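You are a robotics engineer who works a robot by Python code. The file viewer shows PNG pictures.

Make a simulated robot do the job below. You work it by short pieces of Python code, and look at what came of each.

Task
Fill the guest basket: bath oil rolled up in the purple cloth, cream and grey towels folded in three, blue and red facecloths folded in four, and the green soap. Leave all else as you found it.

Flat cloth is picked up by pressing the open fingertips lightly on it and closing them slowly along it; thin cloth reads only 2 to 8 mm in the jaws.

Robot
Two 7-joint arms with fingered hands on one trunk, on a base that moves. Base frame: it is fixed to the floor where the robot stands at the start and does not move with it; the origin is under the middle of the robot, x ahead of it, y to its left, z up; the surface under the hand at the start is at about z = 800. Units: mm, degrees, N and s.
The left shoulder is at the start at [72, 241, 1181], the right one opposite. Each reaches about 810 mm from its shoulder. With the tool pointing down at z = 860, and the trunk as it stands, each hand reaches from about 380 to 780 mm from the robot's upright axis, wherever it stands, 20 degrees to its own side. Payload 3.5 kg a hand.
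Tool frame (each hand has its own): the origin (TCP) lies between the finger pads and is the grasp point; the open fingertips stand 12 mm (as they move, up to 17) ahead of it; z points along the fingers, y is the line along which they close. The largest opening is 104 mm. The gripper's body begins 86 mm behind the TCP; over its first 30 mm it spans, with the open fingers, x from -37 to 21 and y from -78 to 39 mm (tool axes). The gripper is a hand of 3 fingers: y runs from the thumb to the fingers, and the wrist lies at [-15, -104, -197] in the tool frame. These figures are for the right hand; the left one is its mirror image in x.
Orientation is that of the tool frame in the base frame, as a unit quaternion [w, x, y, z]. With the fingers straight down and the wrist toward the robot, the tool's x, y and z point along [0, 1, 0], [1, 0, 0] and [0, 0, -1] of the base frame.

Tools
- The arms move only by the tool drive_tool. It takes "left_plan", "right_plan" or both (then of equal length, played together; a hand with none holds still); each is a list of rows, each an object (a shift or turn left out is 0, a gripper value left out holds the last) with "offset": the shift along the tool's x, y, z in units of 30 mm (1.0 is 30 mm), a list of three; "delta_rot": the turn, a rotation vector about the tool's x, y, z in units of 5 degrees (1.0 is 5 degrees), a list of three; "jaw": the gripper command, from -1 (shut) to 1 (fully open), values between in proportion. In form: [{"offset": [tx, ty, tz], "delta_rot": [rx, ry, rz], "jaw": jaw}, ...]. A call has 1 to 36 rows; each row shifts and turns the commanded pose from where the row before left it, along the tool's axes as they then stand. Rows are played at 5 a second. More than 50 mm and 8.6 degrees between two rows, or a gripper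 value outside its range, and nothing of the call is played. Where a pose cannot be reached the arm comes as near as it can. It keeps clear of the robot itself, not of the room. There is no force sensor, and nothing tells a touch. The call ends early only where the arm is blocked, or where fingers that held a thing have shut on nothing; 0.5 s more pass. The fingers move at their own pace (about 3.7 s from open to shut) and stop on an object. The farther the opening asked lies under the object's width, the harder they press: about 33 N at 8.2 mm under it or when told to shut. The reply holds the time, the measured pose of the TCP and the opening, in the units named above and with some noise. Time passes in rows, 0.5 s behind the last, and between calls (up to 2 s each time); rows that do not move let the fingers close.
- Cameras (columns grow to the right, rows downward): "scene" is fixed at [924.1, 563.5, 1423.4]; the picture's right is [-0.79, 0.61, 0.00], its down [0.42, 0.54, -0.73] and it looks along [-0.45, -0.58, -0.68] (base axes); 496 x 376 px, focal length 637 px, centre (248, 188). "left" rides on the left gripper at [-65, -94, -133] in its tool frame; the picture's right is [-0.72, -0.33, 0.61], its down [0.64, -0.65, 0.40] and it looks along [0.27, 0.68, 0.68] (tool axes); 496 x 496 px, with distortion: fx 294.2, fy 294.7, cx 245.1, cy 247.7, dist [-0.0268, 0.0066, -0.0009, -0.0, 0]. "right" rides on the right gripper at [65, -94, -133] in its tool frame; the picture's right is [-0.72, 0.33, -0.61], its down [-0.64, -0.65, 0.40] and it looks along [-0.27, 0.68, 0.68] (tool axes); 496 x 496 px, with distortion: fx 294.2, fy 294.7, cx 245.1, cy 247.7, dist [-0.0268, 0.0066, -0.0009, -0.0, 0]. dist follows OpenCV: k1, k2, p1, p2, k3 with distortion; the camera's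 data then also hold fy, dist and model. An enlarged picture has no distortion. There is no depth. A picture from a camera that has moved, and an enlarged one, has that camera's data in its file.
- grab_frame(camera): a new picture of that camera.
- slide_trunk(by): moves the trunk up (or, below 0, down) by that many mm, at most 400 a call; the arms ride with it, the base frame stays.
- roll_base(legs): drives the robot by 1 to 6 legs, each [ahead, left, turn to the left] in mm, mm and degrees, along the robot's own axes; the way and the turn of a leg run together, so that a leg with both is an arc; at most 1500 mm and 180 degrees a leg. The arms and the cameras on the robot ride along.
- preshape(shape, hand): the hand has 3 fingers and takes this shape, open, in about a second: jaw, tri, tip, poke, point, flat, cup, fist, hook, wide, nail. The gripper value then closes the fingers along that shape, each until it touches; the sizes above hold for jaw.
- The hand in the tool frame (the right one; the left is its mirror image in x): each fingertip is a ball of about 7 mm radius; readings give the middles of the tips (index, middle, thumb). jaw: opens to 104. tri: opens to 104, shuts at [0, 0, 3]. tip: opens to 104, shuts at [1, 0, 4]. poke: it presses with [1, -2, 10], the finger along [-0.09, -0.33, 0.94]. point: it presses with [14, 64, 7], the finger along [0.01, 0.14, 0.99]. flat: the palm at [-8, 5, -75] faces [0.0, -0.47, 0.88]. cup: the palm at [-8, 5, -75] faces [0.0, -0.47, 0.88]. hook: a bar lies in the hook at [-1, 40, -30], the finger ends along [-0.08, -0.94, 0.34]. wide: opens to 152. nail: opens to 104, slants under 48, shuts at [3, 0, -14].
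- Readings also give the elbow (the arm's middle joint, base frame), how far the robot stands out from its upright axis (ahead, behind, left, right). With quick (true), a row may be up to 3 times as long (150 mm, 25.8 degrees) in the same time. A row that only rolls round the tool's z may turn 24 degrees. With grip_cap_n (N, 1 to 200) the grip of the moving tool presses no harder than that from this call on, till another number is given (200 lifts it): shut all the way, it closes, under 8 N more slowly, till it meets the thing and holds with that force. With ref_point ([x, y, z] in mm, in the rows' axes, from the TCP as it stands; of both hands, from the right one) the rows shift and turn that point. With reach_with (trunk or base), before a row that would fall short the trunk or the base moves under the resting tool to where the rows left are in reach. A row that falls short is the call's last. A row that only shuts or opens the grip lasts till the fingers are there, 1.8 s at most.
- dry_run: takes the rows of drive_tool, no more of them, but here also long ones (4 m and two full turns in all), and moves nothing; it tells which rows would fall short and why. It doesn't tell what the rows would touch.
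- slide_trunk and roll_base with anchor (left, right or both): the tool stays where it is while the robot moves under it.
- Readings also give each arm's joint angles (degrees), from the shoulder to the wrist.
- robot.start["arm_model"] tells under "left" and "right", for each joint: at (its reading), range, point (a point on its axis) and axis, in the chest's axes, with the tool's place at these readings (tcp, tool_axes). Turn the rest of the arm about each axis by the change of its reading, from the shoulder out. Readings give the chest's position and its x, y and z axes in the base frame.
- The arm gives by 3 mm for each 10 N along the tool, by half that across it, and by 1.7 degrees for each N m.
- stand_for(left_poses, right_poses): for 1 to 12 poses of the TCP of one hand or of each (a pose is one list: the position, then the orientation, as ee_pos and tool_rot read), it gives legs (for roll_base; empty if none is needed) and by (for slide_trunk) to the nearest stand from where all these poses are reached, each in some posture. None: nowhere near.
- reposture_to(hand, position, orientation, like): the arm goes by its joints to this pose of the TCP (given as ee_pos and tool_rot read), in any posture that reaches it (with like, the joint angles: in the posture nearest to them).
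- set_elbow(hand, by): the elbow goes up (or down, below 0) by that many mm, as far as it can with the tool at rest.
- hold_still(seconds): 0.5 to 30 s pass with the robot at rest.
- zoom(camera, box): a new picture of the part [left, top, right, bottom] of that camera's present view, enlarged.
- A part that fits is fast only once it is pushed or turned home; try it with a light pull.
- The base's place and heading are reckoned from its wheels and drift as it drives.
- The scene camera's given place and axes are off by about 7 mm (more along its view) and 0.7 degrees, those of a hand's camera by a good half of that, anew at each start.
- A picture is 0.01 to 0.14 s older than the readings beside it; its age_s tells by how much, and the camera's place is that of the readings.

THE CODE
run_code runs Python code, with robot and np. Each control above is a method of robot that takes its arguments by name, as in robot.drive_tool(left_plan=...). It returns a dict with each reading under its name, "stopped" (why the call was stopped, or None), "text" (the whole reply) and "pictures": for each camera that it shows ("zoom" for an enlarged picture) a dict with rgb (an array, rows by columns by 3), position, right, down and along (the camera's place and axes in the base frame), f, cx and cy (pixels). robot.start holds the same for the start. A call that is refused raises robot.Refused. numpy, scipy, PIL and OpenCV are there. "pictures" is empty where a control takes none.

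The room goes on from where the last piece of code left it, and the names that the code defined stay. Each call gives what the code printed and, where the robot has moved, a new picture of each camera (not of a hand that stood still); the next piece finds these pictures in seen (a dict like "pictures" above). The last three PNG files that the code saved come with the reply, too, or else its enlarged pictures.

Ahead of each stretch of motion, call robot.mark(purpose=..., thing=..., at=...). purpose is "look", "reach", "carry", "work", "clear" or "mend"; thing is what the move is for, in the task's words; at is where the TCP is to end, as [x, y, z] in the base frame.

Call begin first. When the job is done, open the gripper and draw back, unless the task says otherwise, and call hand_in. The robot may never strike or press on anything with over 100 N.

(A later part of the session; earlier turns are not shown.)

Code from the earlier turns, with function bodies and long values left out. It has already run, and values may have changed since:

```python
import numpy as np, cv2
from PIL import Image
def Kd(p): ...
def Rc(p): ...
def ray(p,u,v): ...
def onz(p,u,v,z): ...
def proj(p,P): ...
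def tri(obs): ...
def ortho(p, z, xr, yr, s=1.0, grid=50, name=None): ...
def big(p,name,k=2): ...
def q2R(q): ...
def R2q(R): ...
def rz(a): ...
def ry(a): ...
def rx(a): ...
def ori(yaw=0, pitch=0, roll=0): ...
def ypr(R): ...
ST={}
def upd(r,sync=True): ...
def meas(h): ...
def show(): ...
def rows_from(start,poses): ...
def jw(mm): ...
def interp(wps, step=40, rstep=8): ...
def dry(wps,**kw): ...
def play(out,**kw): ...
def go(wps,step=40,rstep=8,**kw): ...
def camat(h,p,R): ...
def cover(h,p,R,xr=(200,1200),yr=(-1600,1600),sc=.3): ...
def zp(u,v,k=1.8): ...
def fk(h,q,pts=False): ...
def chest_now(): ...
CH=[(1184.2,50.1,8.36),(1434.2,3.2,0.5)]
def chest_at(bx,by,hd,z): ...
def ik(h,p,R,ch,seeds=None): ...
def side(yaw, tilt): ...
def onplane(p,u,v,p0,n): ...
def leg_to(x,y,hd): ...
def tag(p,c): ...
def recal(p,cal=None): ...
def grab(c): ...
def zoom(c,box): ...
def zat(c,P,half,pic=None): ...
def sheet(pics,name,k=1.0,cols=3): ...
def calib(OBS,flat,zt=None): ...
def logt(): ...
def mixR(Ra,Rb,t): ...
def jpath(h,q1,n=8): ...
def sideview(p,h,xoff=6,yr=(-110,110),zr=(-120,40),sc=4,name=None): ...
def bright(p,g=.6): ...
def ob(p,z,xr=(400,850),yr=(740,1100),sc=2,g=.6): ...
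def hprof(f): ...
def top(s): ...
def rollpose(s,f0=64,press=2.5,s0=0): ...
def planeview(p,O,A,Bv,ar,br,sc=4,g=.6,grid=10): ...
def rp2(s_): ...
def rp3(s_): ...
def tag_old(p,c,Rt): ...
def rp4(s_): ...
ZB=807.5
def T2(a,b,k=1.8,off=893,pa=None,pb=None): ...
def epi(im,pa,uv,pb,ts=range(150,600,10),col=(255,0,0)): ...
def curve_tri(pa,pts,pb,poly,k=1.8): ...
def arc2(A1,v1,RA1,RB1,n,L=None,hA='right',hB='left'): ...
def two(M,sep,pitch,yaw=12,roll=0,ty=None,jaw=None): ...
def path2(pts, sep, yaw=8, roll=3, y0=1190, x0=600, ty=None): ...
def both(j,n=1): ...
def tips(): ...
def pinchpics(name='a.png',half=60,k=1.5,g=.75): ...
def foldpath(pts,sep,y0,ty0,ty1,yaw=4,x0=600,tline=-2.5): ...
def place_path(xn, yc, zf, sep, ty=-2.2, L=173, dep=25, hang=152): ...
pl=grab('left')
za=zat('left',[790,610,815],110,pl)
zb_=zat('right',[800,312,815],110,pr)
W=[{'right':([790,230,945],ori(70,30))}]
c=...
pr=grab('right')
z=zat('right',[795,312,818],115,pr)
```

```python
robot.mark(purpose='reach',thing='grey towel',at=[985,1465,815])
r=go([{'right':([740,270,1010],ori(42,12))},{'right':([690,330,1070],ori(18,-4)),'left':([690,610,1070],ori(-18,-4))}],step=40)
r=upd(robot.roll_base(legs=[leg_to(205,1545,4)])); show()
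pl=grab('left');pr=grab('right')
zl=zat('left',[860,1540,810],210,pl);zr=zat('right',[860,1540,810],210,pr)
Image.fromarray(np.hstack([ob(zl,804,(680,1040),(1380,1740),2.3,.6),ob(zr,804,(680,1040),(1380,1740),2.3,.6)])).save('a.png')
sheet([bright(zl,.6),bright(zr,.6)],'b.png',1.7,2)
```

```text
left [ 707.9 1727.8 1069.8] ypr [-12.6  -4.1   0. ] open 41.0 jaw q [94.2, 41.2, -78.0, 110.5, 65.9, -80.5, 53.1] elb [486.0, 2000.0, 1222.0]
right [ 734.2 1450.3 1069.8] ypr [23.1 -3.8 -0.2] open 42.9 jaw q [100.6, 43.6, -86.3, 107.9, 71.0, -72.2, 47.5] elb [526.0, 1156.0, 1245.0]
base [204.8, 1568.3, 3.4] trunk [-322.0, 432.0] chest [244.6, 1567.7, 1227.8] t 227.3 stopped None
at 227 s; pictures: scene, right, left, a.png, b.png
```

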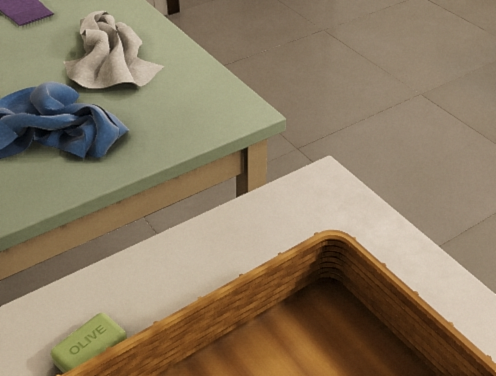

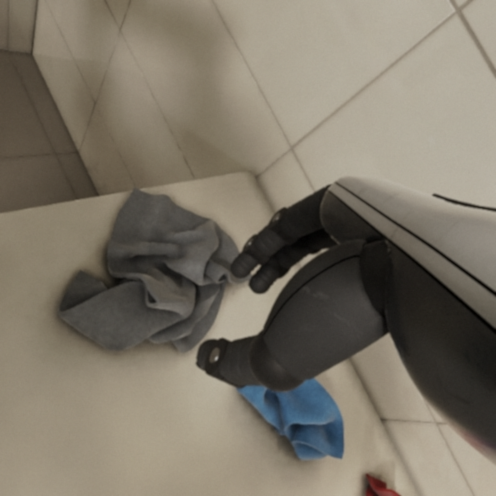

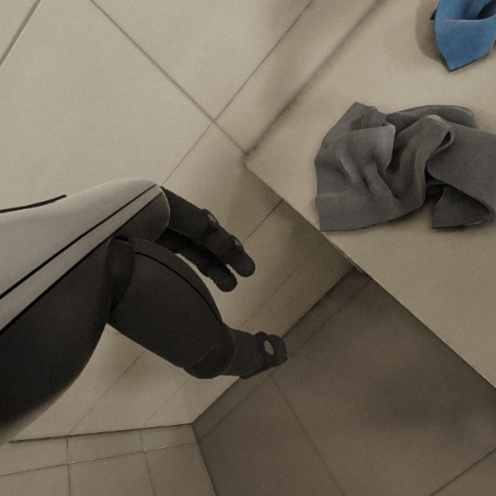

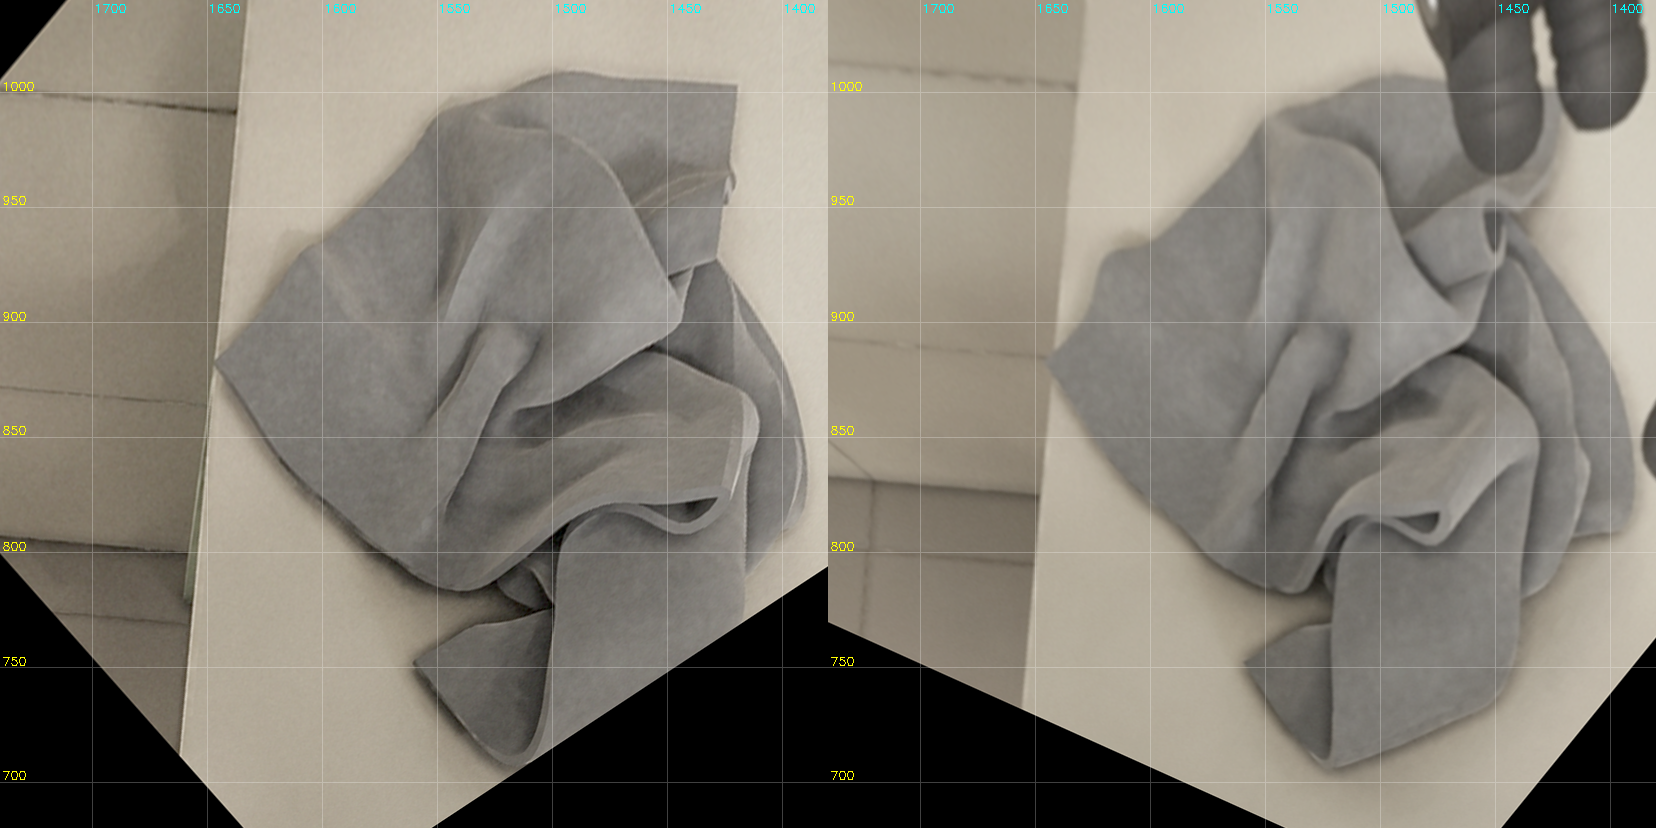

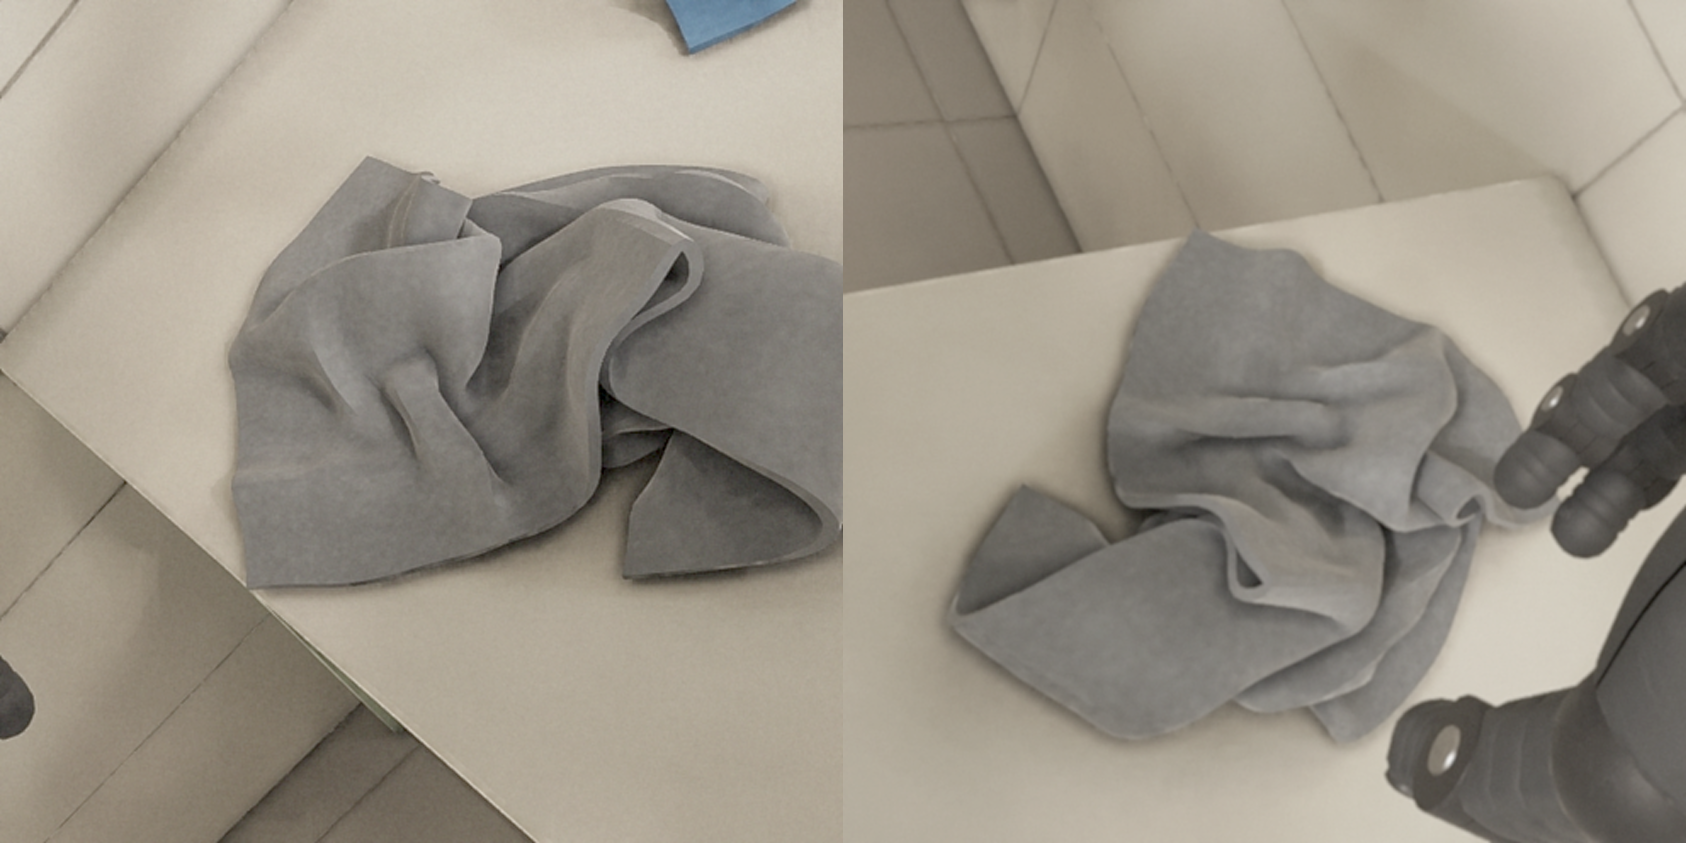

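```python
import inspect
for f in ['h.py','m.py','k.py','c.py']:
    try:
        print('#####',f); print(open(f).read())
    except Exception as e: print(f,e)
pl=grab('left'); pr=grab('right')
sheet([pl,pr],'a.png',k=2,cols=2)
show()
```

```text
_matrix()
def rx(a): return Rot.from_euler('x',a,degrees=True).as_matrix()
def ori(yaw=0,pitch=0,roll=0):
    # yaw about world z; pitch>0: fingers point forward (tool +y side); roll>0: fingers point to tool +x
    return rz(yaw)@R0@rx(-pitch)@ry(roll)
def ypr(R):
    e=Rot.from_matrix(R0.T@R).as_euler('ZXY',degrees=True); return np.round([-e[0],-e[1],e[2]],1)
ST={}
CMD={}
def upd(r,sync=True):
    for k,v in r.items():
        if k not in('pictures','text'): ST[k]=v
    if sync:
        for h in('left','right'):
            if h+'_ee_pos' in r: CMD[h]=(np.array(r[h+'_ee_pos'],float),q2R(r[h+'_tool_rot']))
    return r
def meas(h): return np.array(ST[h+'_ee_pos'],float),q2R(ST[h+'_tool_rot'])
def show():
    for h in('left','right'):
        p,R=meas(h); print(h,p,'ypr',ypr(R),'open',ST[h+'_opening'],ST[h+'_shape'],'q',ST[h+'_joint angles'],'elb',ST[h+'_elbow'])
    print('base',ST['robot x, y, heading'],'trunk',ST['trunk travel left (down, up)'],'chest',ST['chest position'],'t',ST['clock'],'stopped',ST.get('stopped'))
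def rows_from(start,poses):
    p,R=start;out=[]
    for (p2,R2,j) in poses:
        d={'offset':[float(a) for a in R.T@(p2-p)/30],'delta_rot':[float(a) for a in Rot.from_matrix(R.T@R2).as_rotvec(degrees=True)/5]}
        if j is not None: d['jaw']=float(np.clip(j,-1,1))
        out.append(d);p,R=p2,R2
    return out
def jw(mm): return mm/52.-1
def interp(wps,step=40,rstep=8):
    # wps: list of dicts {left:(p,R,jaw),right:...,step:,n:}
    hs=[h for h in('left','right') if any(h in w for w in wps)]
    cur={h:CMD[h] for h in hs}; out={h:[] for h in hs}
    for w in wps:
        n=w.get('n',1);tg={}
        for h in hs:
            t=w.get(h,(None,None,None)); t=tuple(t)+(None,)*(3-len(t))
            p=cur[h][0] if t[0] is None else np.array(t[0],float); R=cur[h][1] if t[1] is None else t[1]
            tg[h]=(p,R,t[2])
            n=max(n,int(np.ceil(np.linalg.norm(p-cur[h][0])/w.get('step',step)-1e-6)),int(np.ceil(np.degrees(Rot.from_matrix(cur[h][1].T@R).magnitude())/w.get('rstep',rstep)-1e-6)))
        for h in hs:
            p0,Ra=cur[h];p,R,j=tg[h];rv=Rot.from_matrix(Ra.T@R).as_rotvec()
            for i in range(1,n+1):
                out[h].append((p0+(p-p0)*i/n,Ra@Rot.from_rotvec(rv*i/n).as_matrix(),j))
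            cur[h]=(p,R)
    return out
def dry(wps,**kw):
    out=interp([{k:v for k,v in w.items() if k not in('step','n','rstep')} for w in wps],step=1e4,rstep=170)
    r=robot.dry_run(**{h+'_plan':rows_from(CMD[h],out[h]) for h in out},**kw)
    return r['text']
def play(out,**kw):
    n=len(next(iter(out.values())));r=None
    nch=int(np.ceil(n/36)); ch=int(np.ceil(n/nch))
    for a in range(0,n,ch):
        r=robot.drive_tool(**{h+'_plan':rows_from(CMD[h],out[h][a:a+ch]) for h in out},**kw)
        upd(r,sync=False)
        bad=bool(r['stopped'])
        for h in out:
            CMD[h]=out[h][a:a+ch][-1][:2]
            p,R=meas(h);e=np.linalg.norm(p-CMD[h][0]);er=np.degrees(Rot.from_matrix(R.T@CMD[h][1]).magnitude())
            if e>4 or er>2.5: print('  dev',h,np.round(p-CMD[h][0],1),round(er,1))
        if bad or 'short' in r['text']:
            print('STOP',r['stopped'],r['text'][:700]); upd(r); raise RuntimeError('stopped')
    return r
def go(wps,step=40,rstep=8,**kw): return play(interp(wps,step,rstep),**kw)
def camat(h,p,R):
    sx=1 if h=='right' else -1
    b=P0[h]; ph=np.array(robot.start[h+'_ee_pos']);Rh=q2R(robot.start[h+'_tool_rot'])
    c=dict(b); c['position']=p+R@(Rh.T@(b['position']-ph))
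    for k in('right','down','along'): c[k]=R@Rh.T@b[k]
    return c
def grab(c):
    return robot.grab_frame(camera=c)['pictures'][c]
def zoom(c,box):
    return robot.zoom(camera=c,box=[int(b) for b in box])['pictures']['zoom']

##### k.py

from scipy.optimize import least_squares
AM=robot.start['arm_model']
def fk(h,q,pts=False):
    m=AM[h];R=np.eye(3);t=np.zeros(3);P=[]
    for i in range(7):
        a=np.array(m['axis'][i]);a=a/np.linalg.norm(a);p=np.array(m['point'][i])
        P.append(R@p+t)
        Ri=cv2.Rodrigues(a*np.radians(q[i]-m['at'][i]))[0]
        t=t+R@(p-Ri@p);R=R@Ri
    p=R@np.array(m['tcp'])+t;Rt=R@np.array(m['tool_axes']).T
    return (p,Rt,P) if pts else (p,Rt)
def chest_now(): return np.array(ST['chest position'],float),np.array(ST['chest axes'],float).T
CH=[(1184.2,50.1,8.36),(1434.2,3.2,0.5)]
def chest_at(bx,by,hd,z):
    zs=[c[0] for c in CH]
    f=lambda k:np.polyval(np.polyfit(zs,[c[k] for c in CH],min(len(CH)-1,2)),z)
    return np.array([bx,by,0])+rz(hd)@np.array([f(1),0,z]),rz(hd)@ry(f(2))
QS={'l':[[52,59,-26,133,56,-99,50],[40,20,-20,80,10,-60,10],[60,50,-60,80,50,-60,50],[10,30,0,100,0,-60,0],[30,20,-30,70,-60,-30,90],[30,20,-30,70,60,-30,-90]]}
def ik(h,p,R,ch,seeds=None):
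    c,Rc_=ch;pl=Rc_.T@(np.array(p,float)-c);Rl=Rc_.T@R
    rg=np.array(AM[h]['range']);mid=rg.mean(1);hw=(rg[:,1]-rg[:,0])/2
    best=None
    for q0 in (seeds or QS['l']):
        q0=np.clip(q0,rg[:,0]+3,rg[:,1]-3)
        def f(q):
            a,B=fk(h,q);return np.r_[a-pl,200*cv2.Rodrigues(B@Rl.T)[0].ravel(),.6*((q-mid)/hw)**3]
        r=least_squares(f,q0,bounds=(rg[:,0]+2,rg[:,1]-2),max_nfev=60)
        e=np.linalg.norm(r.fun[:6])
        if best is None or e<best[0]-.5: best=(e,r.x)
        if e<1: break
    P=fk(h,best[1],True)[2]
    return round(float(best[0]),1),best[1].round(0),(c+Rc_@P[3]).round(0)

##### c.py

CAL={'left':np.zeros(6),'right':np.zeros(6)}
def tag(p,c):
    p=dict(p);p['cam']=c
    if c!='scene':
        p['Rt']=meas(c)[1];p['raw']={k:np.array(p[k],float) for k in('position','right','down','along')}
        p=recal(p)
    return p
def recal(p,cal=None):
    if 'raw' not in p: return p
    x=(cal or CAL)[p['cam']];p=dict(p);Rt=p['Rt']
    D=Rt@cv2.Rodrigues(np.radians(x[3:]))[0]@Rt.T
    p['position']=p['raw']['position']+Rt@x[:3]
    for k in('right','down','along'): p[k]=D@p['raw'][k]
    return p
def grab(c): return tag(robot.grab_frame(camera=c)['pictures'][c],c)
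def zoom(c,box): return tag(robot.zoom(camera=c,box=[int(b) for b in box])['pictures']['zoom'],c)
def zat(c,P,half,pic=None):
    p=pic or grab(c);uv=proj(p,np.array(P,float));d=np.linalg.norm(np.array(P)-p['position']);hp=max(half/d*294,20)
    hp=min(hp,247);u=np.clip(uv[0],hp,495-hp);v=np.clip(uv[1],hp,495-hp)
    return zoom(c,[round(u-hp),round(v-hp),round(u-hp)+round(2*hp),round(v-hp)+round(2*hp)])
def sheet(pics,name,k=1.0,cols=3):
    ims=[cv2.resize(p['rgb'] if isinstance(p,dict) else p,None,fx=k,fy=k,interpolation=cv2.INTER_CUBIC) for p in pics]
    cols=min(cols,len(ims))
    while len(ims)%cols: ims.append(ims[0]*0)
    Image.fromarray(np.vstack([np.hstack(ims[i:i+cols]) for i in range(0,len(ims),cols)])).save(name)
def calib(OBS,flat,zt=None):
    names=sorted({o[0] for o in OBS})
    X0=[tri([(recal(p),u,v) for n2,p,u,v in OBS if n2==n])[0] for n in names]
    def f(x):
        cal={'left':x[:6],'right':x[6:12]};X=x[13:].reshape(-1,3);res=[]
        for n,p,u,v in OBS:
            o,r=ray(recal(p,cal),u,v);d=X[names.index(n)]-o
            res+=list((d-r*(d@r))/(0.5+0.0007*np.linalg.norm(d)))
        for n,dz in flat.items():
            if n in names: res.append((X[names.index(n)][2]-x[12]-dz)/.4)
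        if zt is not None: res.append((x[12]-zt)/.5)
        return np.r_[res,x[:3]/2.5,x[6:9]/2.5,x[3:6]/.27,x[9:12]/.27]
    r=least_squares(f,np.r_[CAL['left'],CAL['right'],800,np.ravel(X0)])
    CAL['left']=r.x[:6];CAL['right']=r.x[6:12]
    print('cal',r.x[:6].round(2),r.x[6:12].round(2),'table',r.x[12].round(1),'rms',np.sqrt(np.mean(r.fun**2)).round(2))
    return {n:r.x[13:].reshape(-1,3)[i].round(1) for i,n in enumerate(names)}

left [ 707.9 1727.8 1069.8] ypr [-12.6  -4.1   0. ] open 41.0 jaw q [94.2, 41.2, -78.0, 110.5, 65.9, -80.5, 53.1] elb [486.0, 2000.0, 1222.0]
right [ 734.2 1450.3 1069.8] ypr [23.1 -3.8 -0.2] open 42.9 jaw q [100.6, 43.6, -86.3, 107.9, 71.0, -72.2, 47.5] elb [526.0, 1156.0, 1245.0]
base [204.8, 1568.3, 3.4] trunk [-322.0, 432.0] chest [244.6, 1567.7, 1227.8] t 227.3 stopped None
at 227 s; pictures: a.png
```

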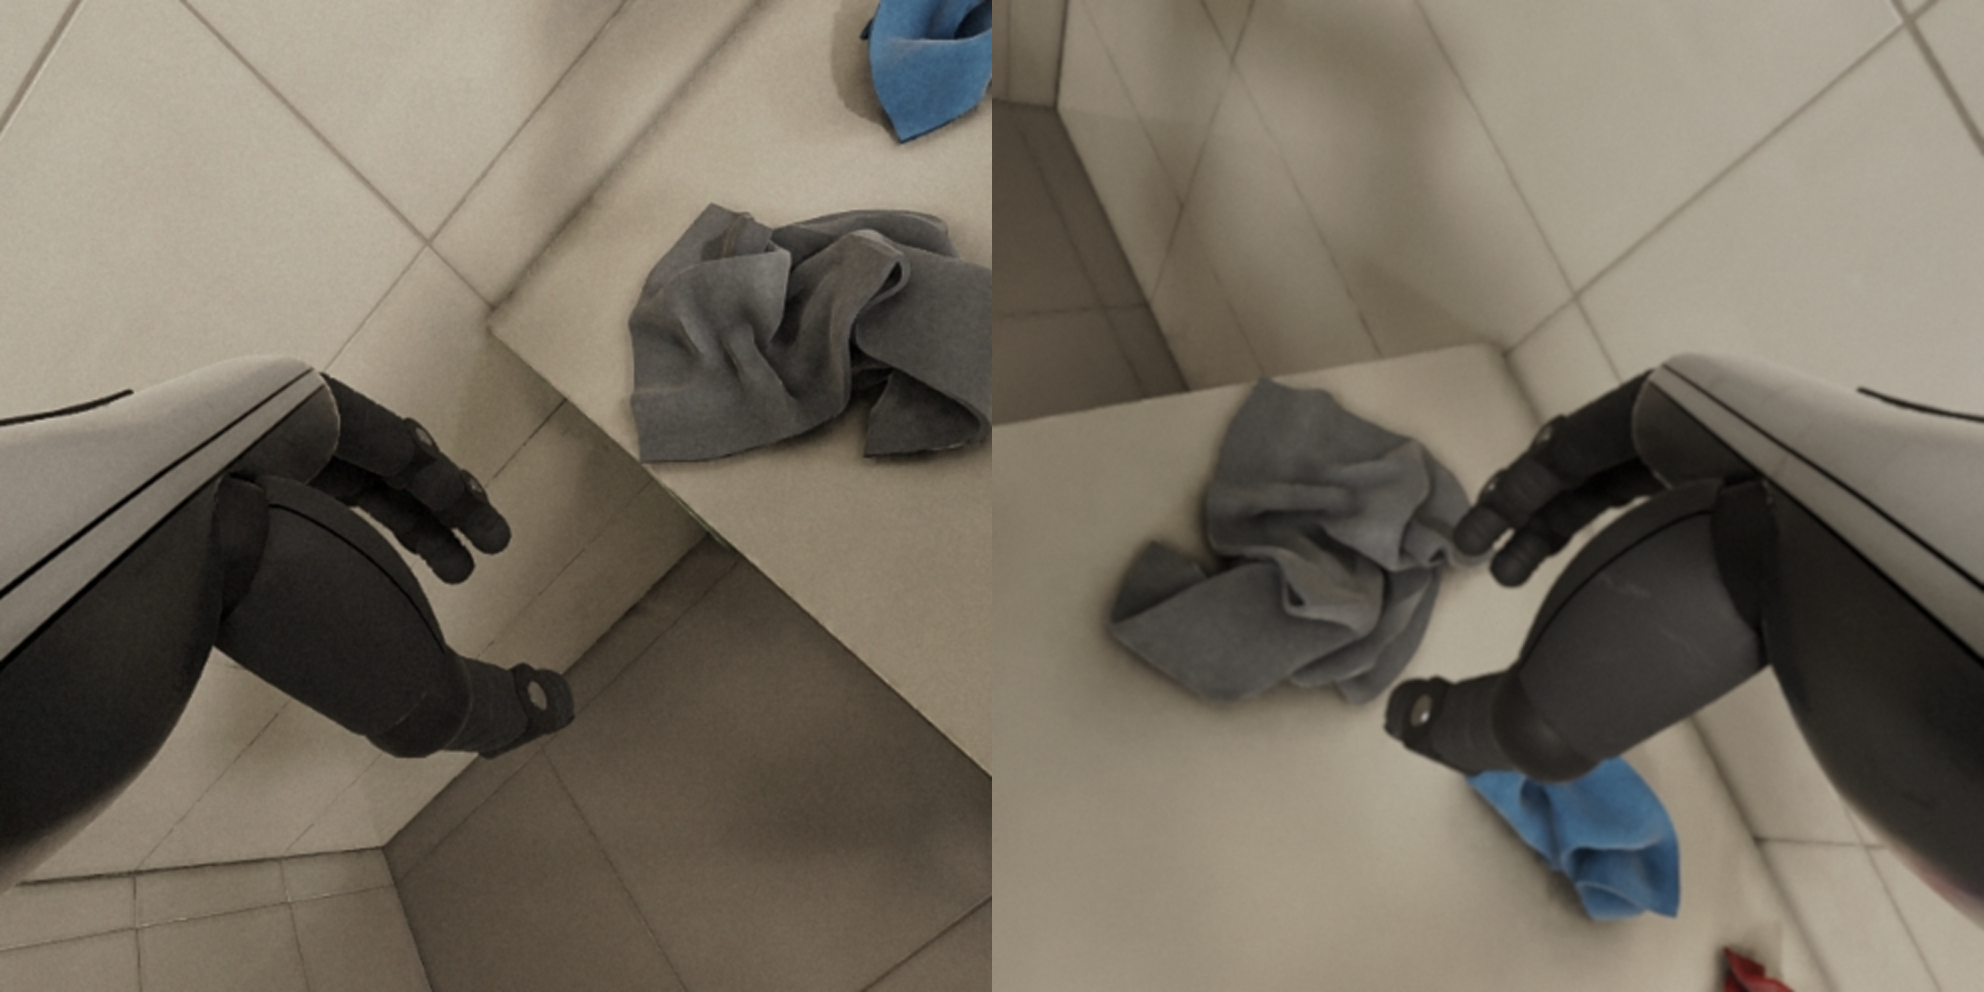

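```python
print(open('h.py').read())
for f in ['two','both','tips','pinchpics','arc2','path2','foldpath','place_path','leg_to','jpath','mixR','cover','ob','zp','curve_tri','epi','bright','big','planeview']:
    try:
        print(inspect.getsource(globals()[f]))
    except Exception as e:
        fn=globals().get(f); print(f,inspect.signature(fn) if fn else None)
sheet([bright(zl['rgb']) if False else zl,zr],'a.png',k=2,cols=2)
```

```text
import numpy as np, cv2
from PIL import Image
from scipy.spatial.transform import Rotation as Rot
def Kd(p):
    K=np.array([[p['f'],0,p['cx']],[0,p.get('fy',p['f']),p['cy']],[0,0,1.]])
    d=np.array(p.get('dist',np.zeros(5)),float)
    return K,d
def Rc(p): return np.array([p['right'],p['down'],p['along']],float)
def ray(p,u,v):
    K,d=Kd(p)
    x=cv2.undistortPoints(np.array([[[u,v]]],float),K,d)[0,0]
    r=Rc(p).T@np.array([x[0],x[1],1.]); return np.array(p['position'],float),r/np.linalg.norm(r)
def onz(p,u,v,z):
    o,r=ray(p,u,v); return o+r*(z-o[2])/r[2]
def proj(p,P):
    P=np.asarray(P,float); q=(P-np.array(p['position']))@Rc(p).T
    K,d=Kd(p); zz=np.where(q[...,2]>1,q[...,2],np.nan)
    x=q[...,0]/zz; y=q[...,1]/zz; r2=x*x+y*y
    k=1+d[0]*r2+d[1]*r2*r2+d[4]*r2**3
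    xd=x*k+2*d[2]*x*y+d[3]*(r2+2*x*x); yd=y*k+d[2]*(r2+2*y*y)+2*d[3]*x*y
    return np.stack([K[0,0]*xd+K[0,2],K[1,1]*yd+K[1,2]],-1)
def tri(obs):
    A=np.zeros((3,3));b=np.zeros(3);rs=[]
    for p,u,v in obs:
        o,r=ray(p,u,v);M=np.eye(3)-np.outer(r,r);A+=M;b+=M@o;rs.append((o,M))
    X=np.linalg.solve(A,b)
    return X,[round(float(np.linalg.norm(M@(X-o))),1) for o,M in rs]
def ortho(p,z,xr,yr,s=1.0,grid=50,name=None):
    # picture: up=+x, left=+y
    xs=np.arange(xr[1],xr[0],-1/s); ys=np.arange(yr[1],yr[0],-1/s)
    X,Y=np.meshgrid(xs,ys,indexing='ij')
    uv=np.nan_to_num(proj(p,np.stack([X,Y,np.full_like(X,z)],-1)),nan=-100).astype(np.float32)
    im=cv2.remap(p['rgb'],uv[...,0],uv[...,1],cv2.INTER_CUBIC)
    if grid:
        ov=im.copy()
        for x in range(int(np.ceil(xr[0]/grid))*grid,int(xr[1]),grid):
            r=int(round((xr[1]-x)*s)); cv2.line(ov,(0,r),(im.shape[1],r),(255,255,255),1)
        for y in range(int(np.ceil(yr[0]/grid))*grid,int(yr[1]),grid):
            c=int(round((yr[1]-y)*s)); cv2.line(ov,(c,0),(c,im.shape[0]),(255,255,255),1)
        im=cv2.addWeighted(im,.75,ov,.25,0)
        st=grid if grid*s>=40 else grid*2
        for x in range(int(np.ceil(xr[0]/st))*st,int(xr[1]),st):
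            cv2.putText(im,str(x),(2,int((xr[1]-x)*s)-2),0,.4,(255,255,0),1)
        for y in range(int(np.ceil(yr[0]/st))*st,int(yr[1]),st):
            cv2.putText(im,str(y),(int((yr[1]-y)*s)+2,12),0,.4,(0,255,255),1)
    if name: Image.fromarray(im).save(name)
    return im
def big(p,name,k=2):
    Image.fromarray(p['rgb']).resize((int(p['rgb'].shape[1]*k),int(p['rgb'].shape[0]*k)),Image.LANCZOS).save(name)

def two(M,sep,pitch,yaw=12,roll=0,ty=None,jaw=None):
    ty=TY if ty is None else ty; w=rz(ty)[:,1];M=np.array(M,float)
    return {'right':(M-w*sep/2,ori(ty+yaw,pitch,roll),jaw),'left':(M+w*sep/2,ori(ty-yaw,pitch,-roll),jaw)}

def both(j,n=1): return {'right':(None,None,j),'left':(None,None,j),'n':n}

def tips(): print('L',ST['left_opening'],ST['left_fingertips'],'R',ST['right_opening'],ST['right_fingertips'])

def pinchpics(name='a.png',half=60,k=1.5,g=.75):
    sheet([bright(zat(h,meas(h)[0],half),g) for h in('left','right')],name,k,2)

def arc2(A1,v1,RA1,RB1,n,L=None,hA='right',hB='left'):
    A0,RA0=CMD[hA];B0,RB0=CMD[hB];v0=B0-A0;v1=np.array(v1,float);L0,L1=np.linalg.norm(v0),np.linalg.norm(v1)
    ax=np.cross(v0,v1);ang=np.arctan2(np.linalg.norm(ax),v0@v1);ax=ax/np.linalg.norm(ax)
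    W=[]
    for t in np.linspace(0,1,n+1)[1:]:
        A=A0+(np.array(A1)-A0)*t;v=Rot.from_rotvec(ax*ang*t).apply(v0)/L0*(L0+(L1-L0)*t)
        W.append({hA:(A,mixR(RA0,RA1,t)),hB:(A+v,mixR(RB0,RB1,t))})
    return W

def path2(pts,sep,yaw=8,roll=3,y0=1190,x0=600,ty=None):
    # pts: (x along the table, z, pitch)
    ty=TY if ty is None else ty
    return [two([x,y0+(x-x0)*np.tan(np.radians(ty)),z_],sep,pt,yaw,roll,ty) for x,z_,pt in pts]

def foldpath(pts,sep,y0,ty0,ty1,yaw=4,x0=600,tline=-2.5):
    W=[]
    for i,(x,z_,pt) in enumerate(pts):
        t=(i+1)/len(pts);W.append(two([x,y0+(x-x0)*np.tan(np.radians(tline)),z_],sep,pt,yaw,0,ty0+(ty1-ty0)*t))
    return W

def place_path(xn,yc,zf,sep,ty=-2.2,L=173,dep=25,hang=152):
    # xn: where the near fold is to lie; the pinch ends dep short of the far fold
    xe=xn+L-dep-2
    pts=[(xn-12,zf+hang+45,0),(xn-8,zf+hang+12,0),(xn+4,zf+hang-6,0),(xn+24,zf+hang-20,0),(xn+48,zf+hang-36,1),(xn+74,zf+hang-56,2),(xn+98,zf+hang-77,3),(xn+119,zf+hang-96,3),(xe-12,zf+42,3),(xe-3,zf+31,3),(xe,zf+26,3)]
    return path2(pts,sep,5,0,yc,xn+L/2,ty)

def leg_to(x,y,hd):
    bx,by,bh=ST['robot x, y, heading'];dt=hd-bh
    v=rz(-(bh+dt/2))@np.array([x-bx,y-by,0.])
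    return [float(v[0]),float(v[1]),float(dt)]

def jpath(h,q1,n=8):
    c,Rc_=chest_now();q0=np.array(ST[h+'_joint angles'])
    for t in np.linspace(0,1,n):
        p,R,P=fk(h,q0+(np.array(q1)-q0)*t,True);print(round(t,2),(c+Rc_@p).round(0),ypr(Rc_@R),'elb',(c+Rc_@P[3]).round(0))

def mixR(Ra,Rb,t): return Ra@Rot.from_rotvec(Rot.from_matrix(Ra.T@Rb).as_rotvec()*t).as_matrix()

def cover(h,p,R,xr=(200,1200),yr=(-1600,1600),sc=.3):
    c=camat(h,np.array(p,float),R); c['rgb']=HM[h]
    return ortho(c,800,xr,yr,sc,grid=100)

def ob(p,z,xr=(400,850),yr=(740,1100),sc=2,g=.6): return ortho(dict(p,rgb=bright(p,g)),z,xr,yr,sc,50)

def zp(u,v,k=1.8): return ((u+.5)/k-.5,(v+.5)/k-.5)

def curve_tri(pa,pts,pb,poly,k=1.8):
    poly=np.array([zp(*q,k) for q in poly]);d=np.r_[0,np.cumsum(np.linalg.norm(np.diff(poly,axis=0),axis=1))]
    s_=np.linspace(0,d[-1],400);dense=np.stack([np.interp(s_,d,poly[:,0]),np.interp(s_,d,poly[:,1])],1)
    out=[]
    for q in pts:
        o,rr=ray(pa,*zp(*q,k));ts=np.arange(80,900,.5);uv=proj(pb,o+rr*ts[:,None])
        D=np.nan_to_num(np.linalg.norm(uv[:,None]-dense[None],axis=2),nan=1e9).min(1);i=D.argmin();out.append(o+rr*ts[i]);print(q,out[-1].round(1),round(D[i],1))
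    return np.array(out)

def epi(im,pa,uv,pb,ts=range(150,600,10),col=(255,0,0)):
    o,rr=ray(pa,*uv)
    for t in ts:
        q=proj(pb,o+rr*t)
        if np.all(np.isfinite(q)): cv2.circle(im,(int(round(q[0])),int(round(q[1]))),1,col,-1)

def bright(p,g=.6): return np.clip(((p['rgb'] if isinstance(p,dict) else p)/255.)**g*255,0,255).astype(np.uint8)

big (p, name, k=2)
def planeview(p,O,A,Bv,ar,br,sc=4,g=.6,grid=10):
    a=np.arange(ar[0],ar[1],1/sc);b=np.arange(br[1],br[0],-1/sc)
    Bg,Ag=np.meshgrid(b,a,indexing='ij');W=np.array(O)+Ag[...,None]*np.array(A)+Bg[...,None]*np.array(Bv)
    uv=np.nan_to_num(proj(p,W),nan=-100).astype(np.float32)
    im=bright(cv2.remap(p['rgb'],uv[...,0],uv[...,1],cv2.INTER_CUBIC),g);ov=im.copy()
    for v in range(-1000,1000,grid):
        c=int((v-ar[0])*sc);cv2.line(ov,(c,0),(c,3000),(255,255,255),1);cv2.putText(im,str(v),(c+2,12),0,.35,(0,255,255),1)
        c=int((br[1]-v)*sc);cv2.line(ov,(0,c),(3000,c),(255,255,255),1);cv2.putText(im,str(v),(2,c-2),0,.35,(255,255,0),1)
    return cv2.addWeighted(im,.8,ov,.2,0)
at 227 s; pictures: a.png
```

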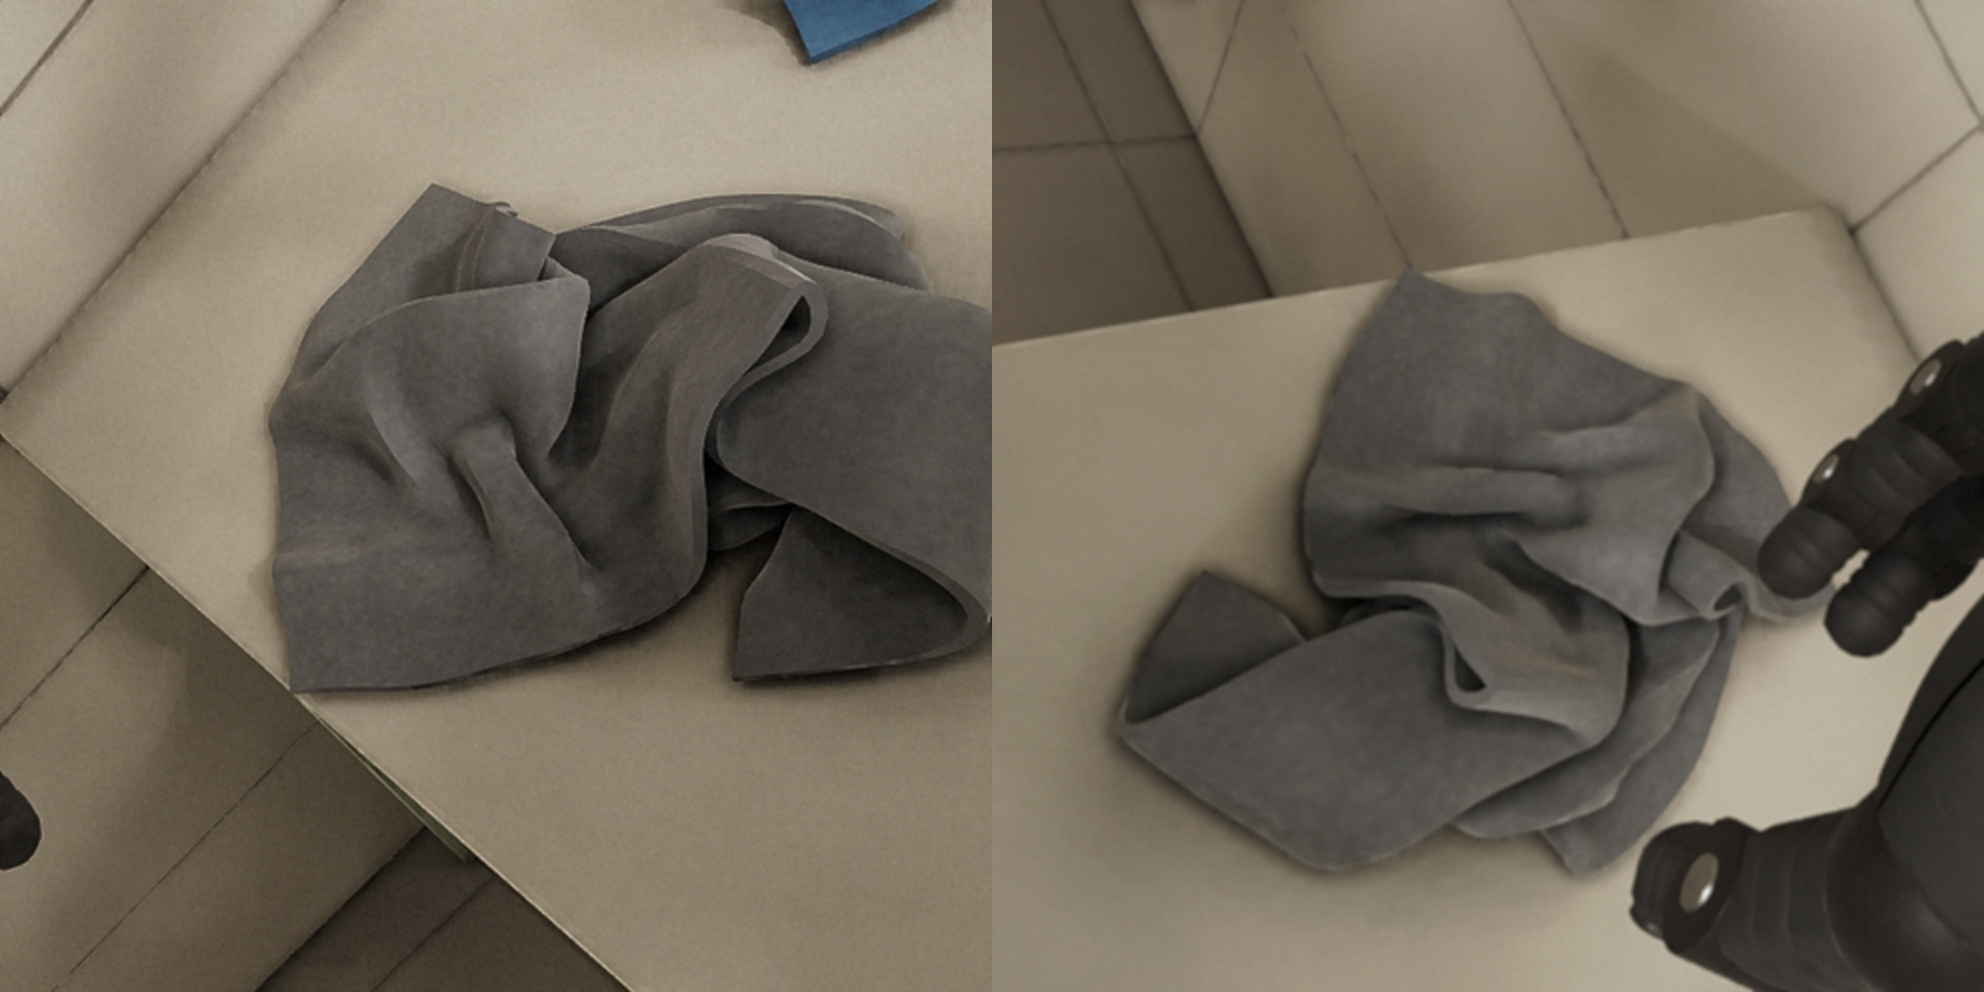

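```python
a=ob(zl,803,(680,1120),(1340,1700),2.2); b=ob(zr,803,(680,1120),(1340,1700),2.2)
Image.fromarray(np.hstack([a,b])).save('a.png')
z1=zat('left',(990,1440,803),70); z2=zat('left',(885,1625,803),70); z3=zat('right',(975,1450,803),70); z4=zat('right',(885,1625,803),70)
sheet([bright(z,.7) for z in (z1,z2,z3,z4)],'b.png',1.6,2)
for (bx,by,hd) in [(204.8,1568.3,3.4),(225,1540,3.4),(235,1530,5),(240,1540,0)]:
  for z in (1080,1130,1180,1228):
    ch=chest_at(bx,by,hd,z)
    print(bx,by,hd,z,'R',ik('right',(990,1440,812),ori(5,4),ch)[0],ik('right',(990,1440,812),ori(5,15),ch)[0],'L',ik('left',(885,1622,812),ori(35,0),ch)[0],ik('left',(885,1622,812),ori(50,0),ch)[0])
print(CH)
```

```text
204.8 1568.3 3.4 1080 R 0.0 0.0 L 0.0 0.0
204.8 1568.3 3.4 1130 R 0.0 0.0 L 0.0 10.3
204.8 1568.3 3.4 1180 R 25.8 6.6 L 15.0 30.8
204.8 1568.3 3.4 1228 R 53.3 37.7 L 37.5 52.4
225 1540 3.4 1080 R 0.0 0.0 L 0.0 0.0
225 1540 3.4 1130 R 0.0 0.0 L 0.0 0.0
225 1540 3.4 1180 R 13.8 0.0 L 0.0 10.0
225 1540 3.4 1228 R 40.9 24.8 L 16.4 31.6
235 1530 5 1080 R 0.0 0.0 L 0.0 0.0
235 1530 5 1130 R 0.0 0.0 L 0.0 0.0
235 1530 5 1180 R 2.3 0.0 L 0.0 5.8
235 1530 5 1228 R 29.1 12.4 L 12.0 27.2
240 1540 0 1080 R 0.0 0.0 L 0.0 0.0
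240 1540 0 1130 R 0.0 0.0 L 0.0 0.0
240 1540 0 1180 R 13.8 0.0 L 0.0 0.0
240 1540 0 1228 R 40.8 24.7 L 0.0 12.3
[(1184.2, 50.1, 8.36), (1434.2, 3.2, 0.9), (1165.1, 58.3, 9.36), (1229.1, 35.7, 6.3)]
at 227 s; pictures: a.png, b.png
```

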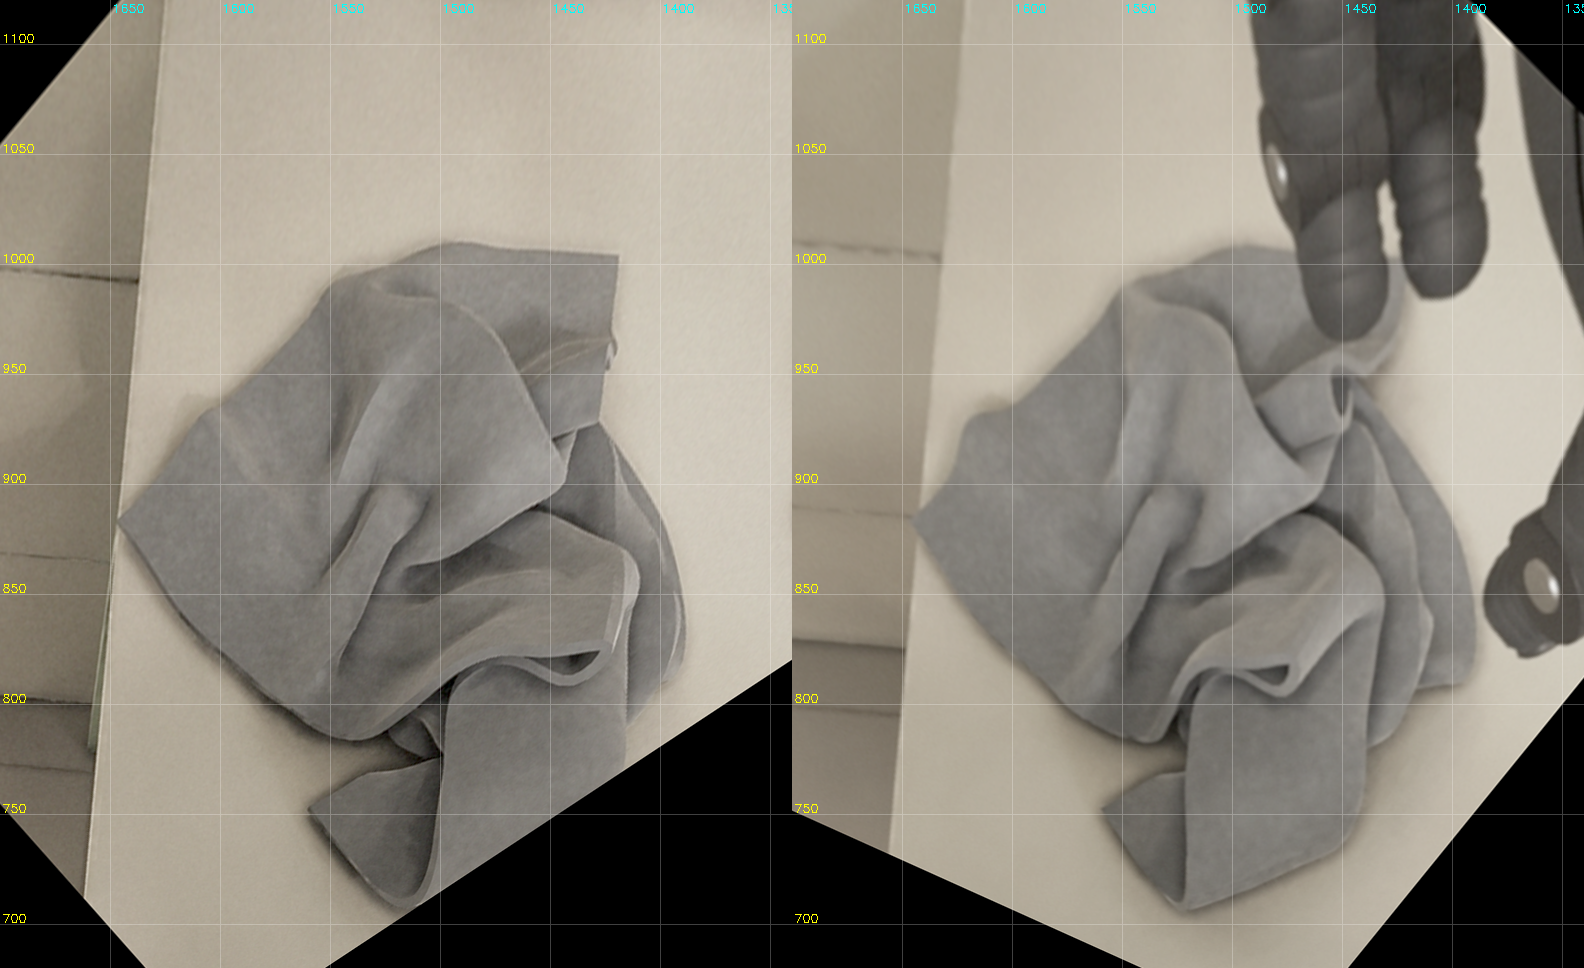

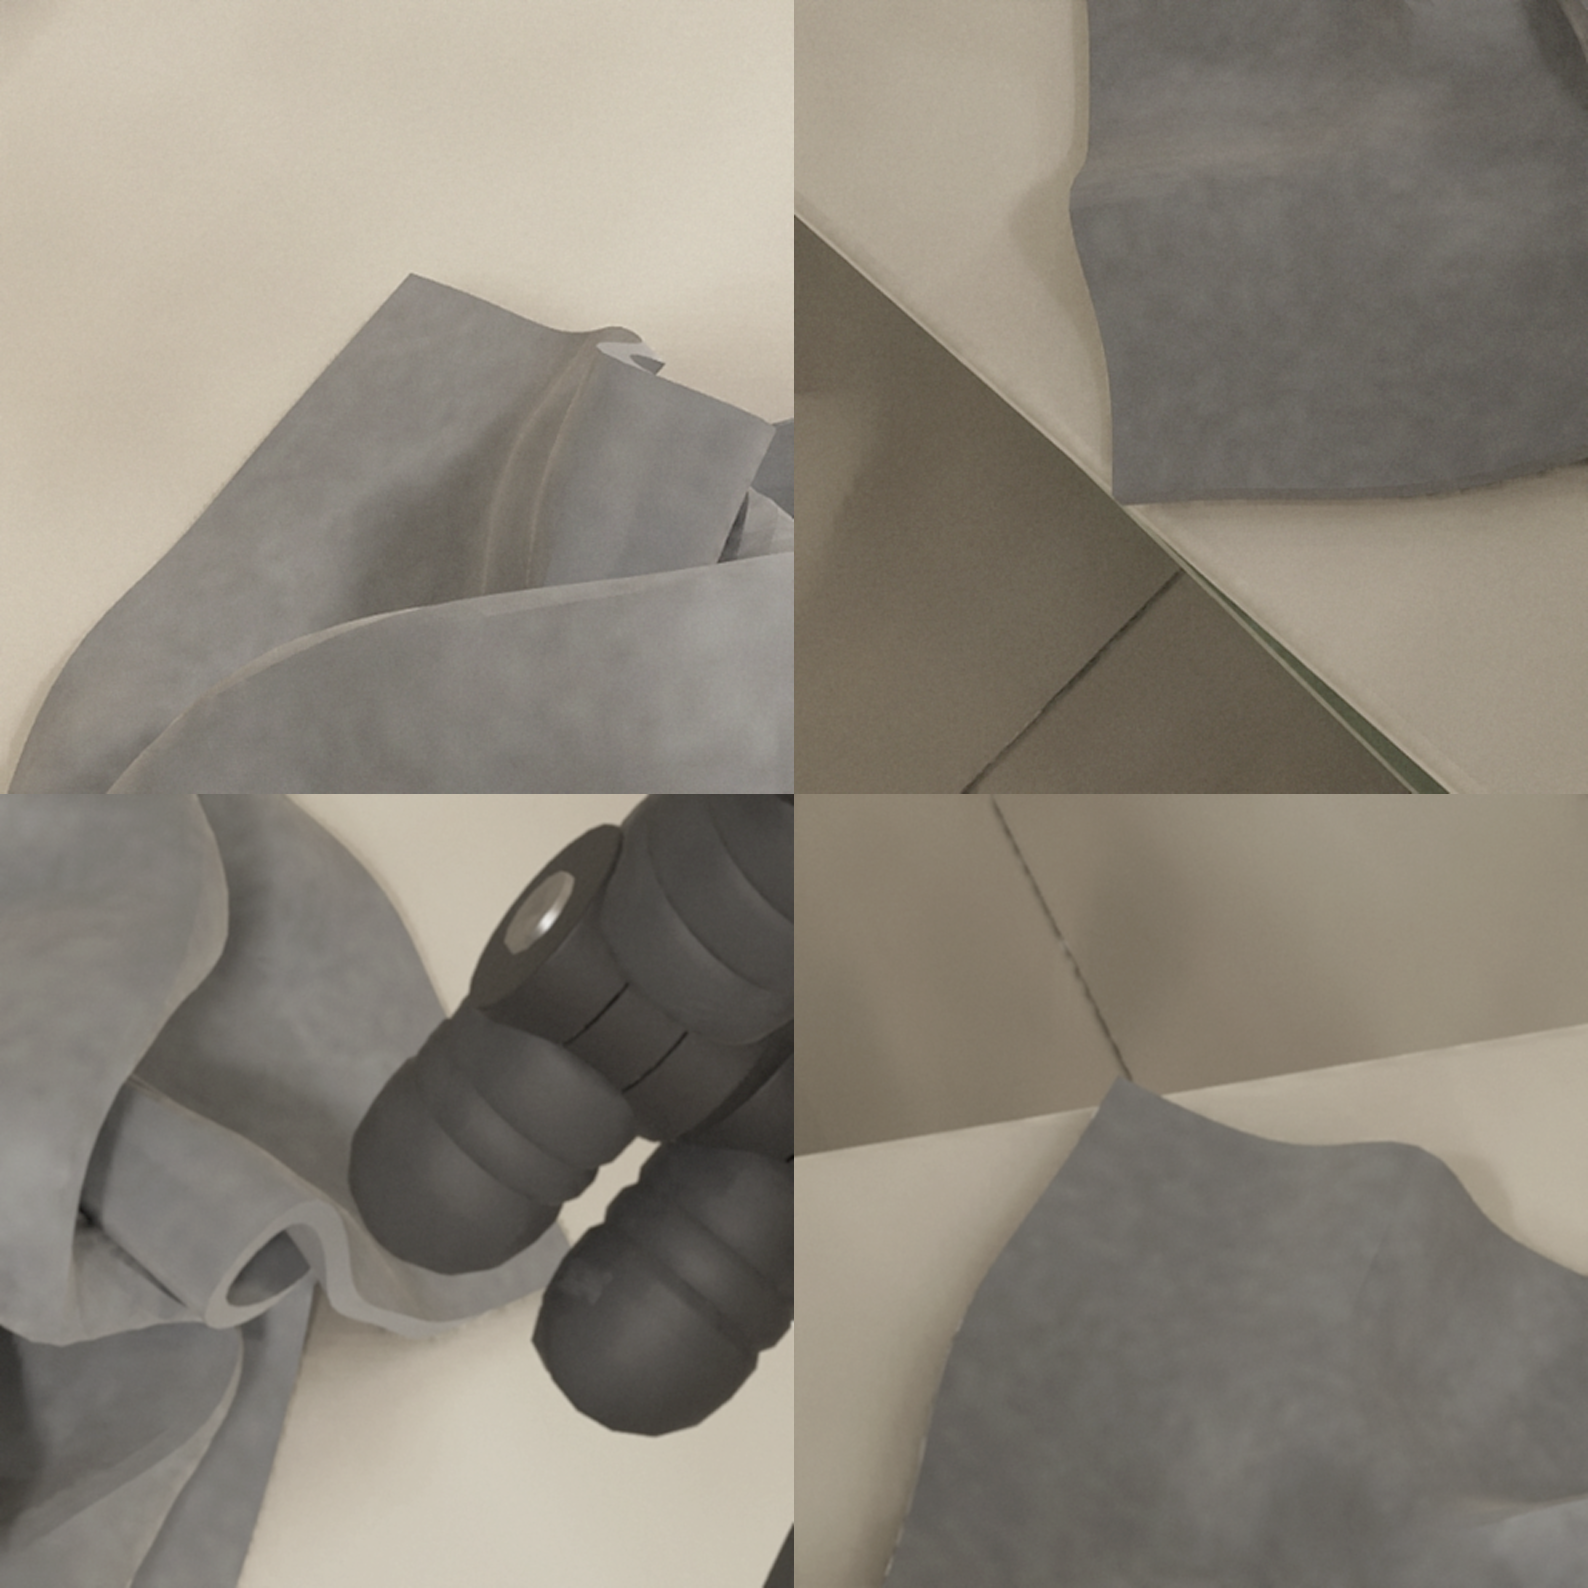

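```python
tips()
print({k:v for k,v in ST.items() if 'stand' in k or 'out' in k})
robot.mark(purpose='reach',thing='grey towel',at=[887,1618,812])
upd(robot.slide_trunk(by=-120)); show()
print({k:v for k,v in ST.items() if 'stand' in k or 'out' in k})
W=[{'left':([850,1640,905],ori(28,-1),jw(42)),'right':([860,1365,935],ori(15,-1),jw(42))},
   {'left':([887,1618,850],ori(42,-1)),'right':([915,1345,915],ori(12,-1))}]
print(dry(W))
```

```text
L 41.0 [[-5.8, 28.9, 4.5], [11.1, 29.2, 3.8], [0.3, -28.9, 3.7]] R 42.9 [[5.8, 28.3, 3.4], [-11.7, 28.9, 4.1], [-0.1, -30.0, 3.4]]
{'stands out': [590.0, 240.0, 480.0, 490.0], "left joints allow a turn about the tool's z of": [130.0, -150.0], "right joints allow a turn about the tool's z of": [150.0, -120.0]}
left [ 707.1 1727.4  951. ] ypr [-12.6  -3.7  -0.1] open 41.0 jaw q [80.2, 36.9, -52.5, 120.1, 56.5, -99.5, 50.4] elb [522.0, 1988.0, 1022.0]
right [ 733.3 1450.4  951.2] ypr [23.  -3.8 -0.5] open 42.9 jaw q [83.0, 40.6, -55.4, 117.7, 60.3, -93.5, 45.0] elb [562.0, 1166.0, 1037.0]
base [204.7, 1568.4, 3.4] trunk [-202.0, 552.0] chest [283.2, 1570.2, 1108.0] t 229.4 stopped None
{'stands out': [590.0, 240.0, 480.0, 490.0], "left joints allow a turn about the tool's z of": [130.0, -150.0], "right joints allow a turn about the tool's z of": [150.0, -120.0]}
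every row is in reach
left fingertips at the last pose, as now bent (base frame): [[913.0, 1634.0, 843.0], [901.0, 1646.0, 843.0], [865.0, 1599.0, 845.0]]
right fingertips at the last pose, as now bent (base frame): [[943.0, 1357.0, 908.0], [946.0, 1340.0, 908.0], [886.0, 1339.0, 911.0]]
at 229 s; pictures: scene, right, left
```

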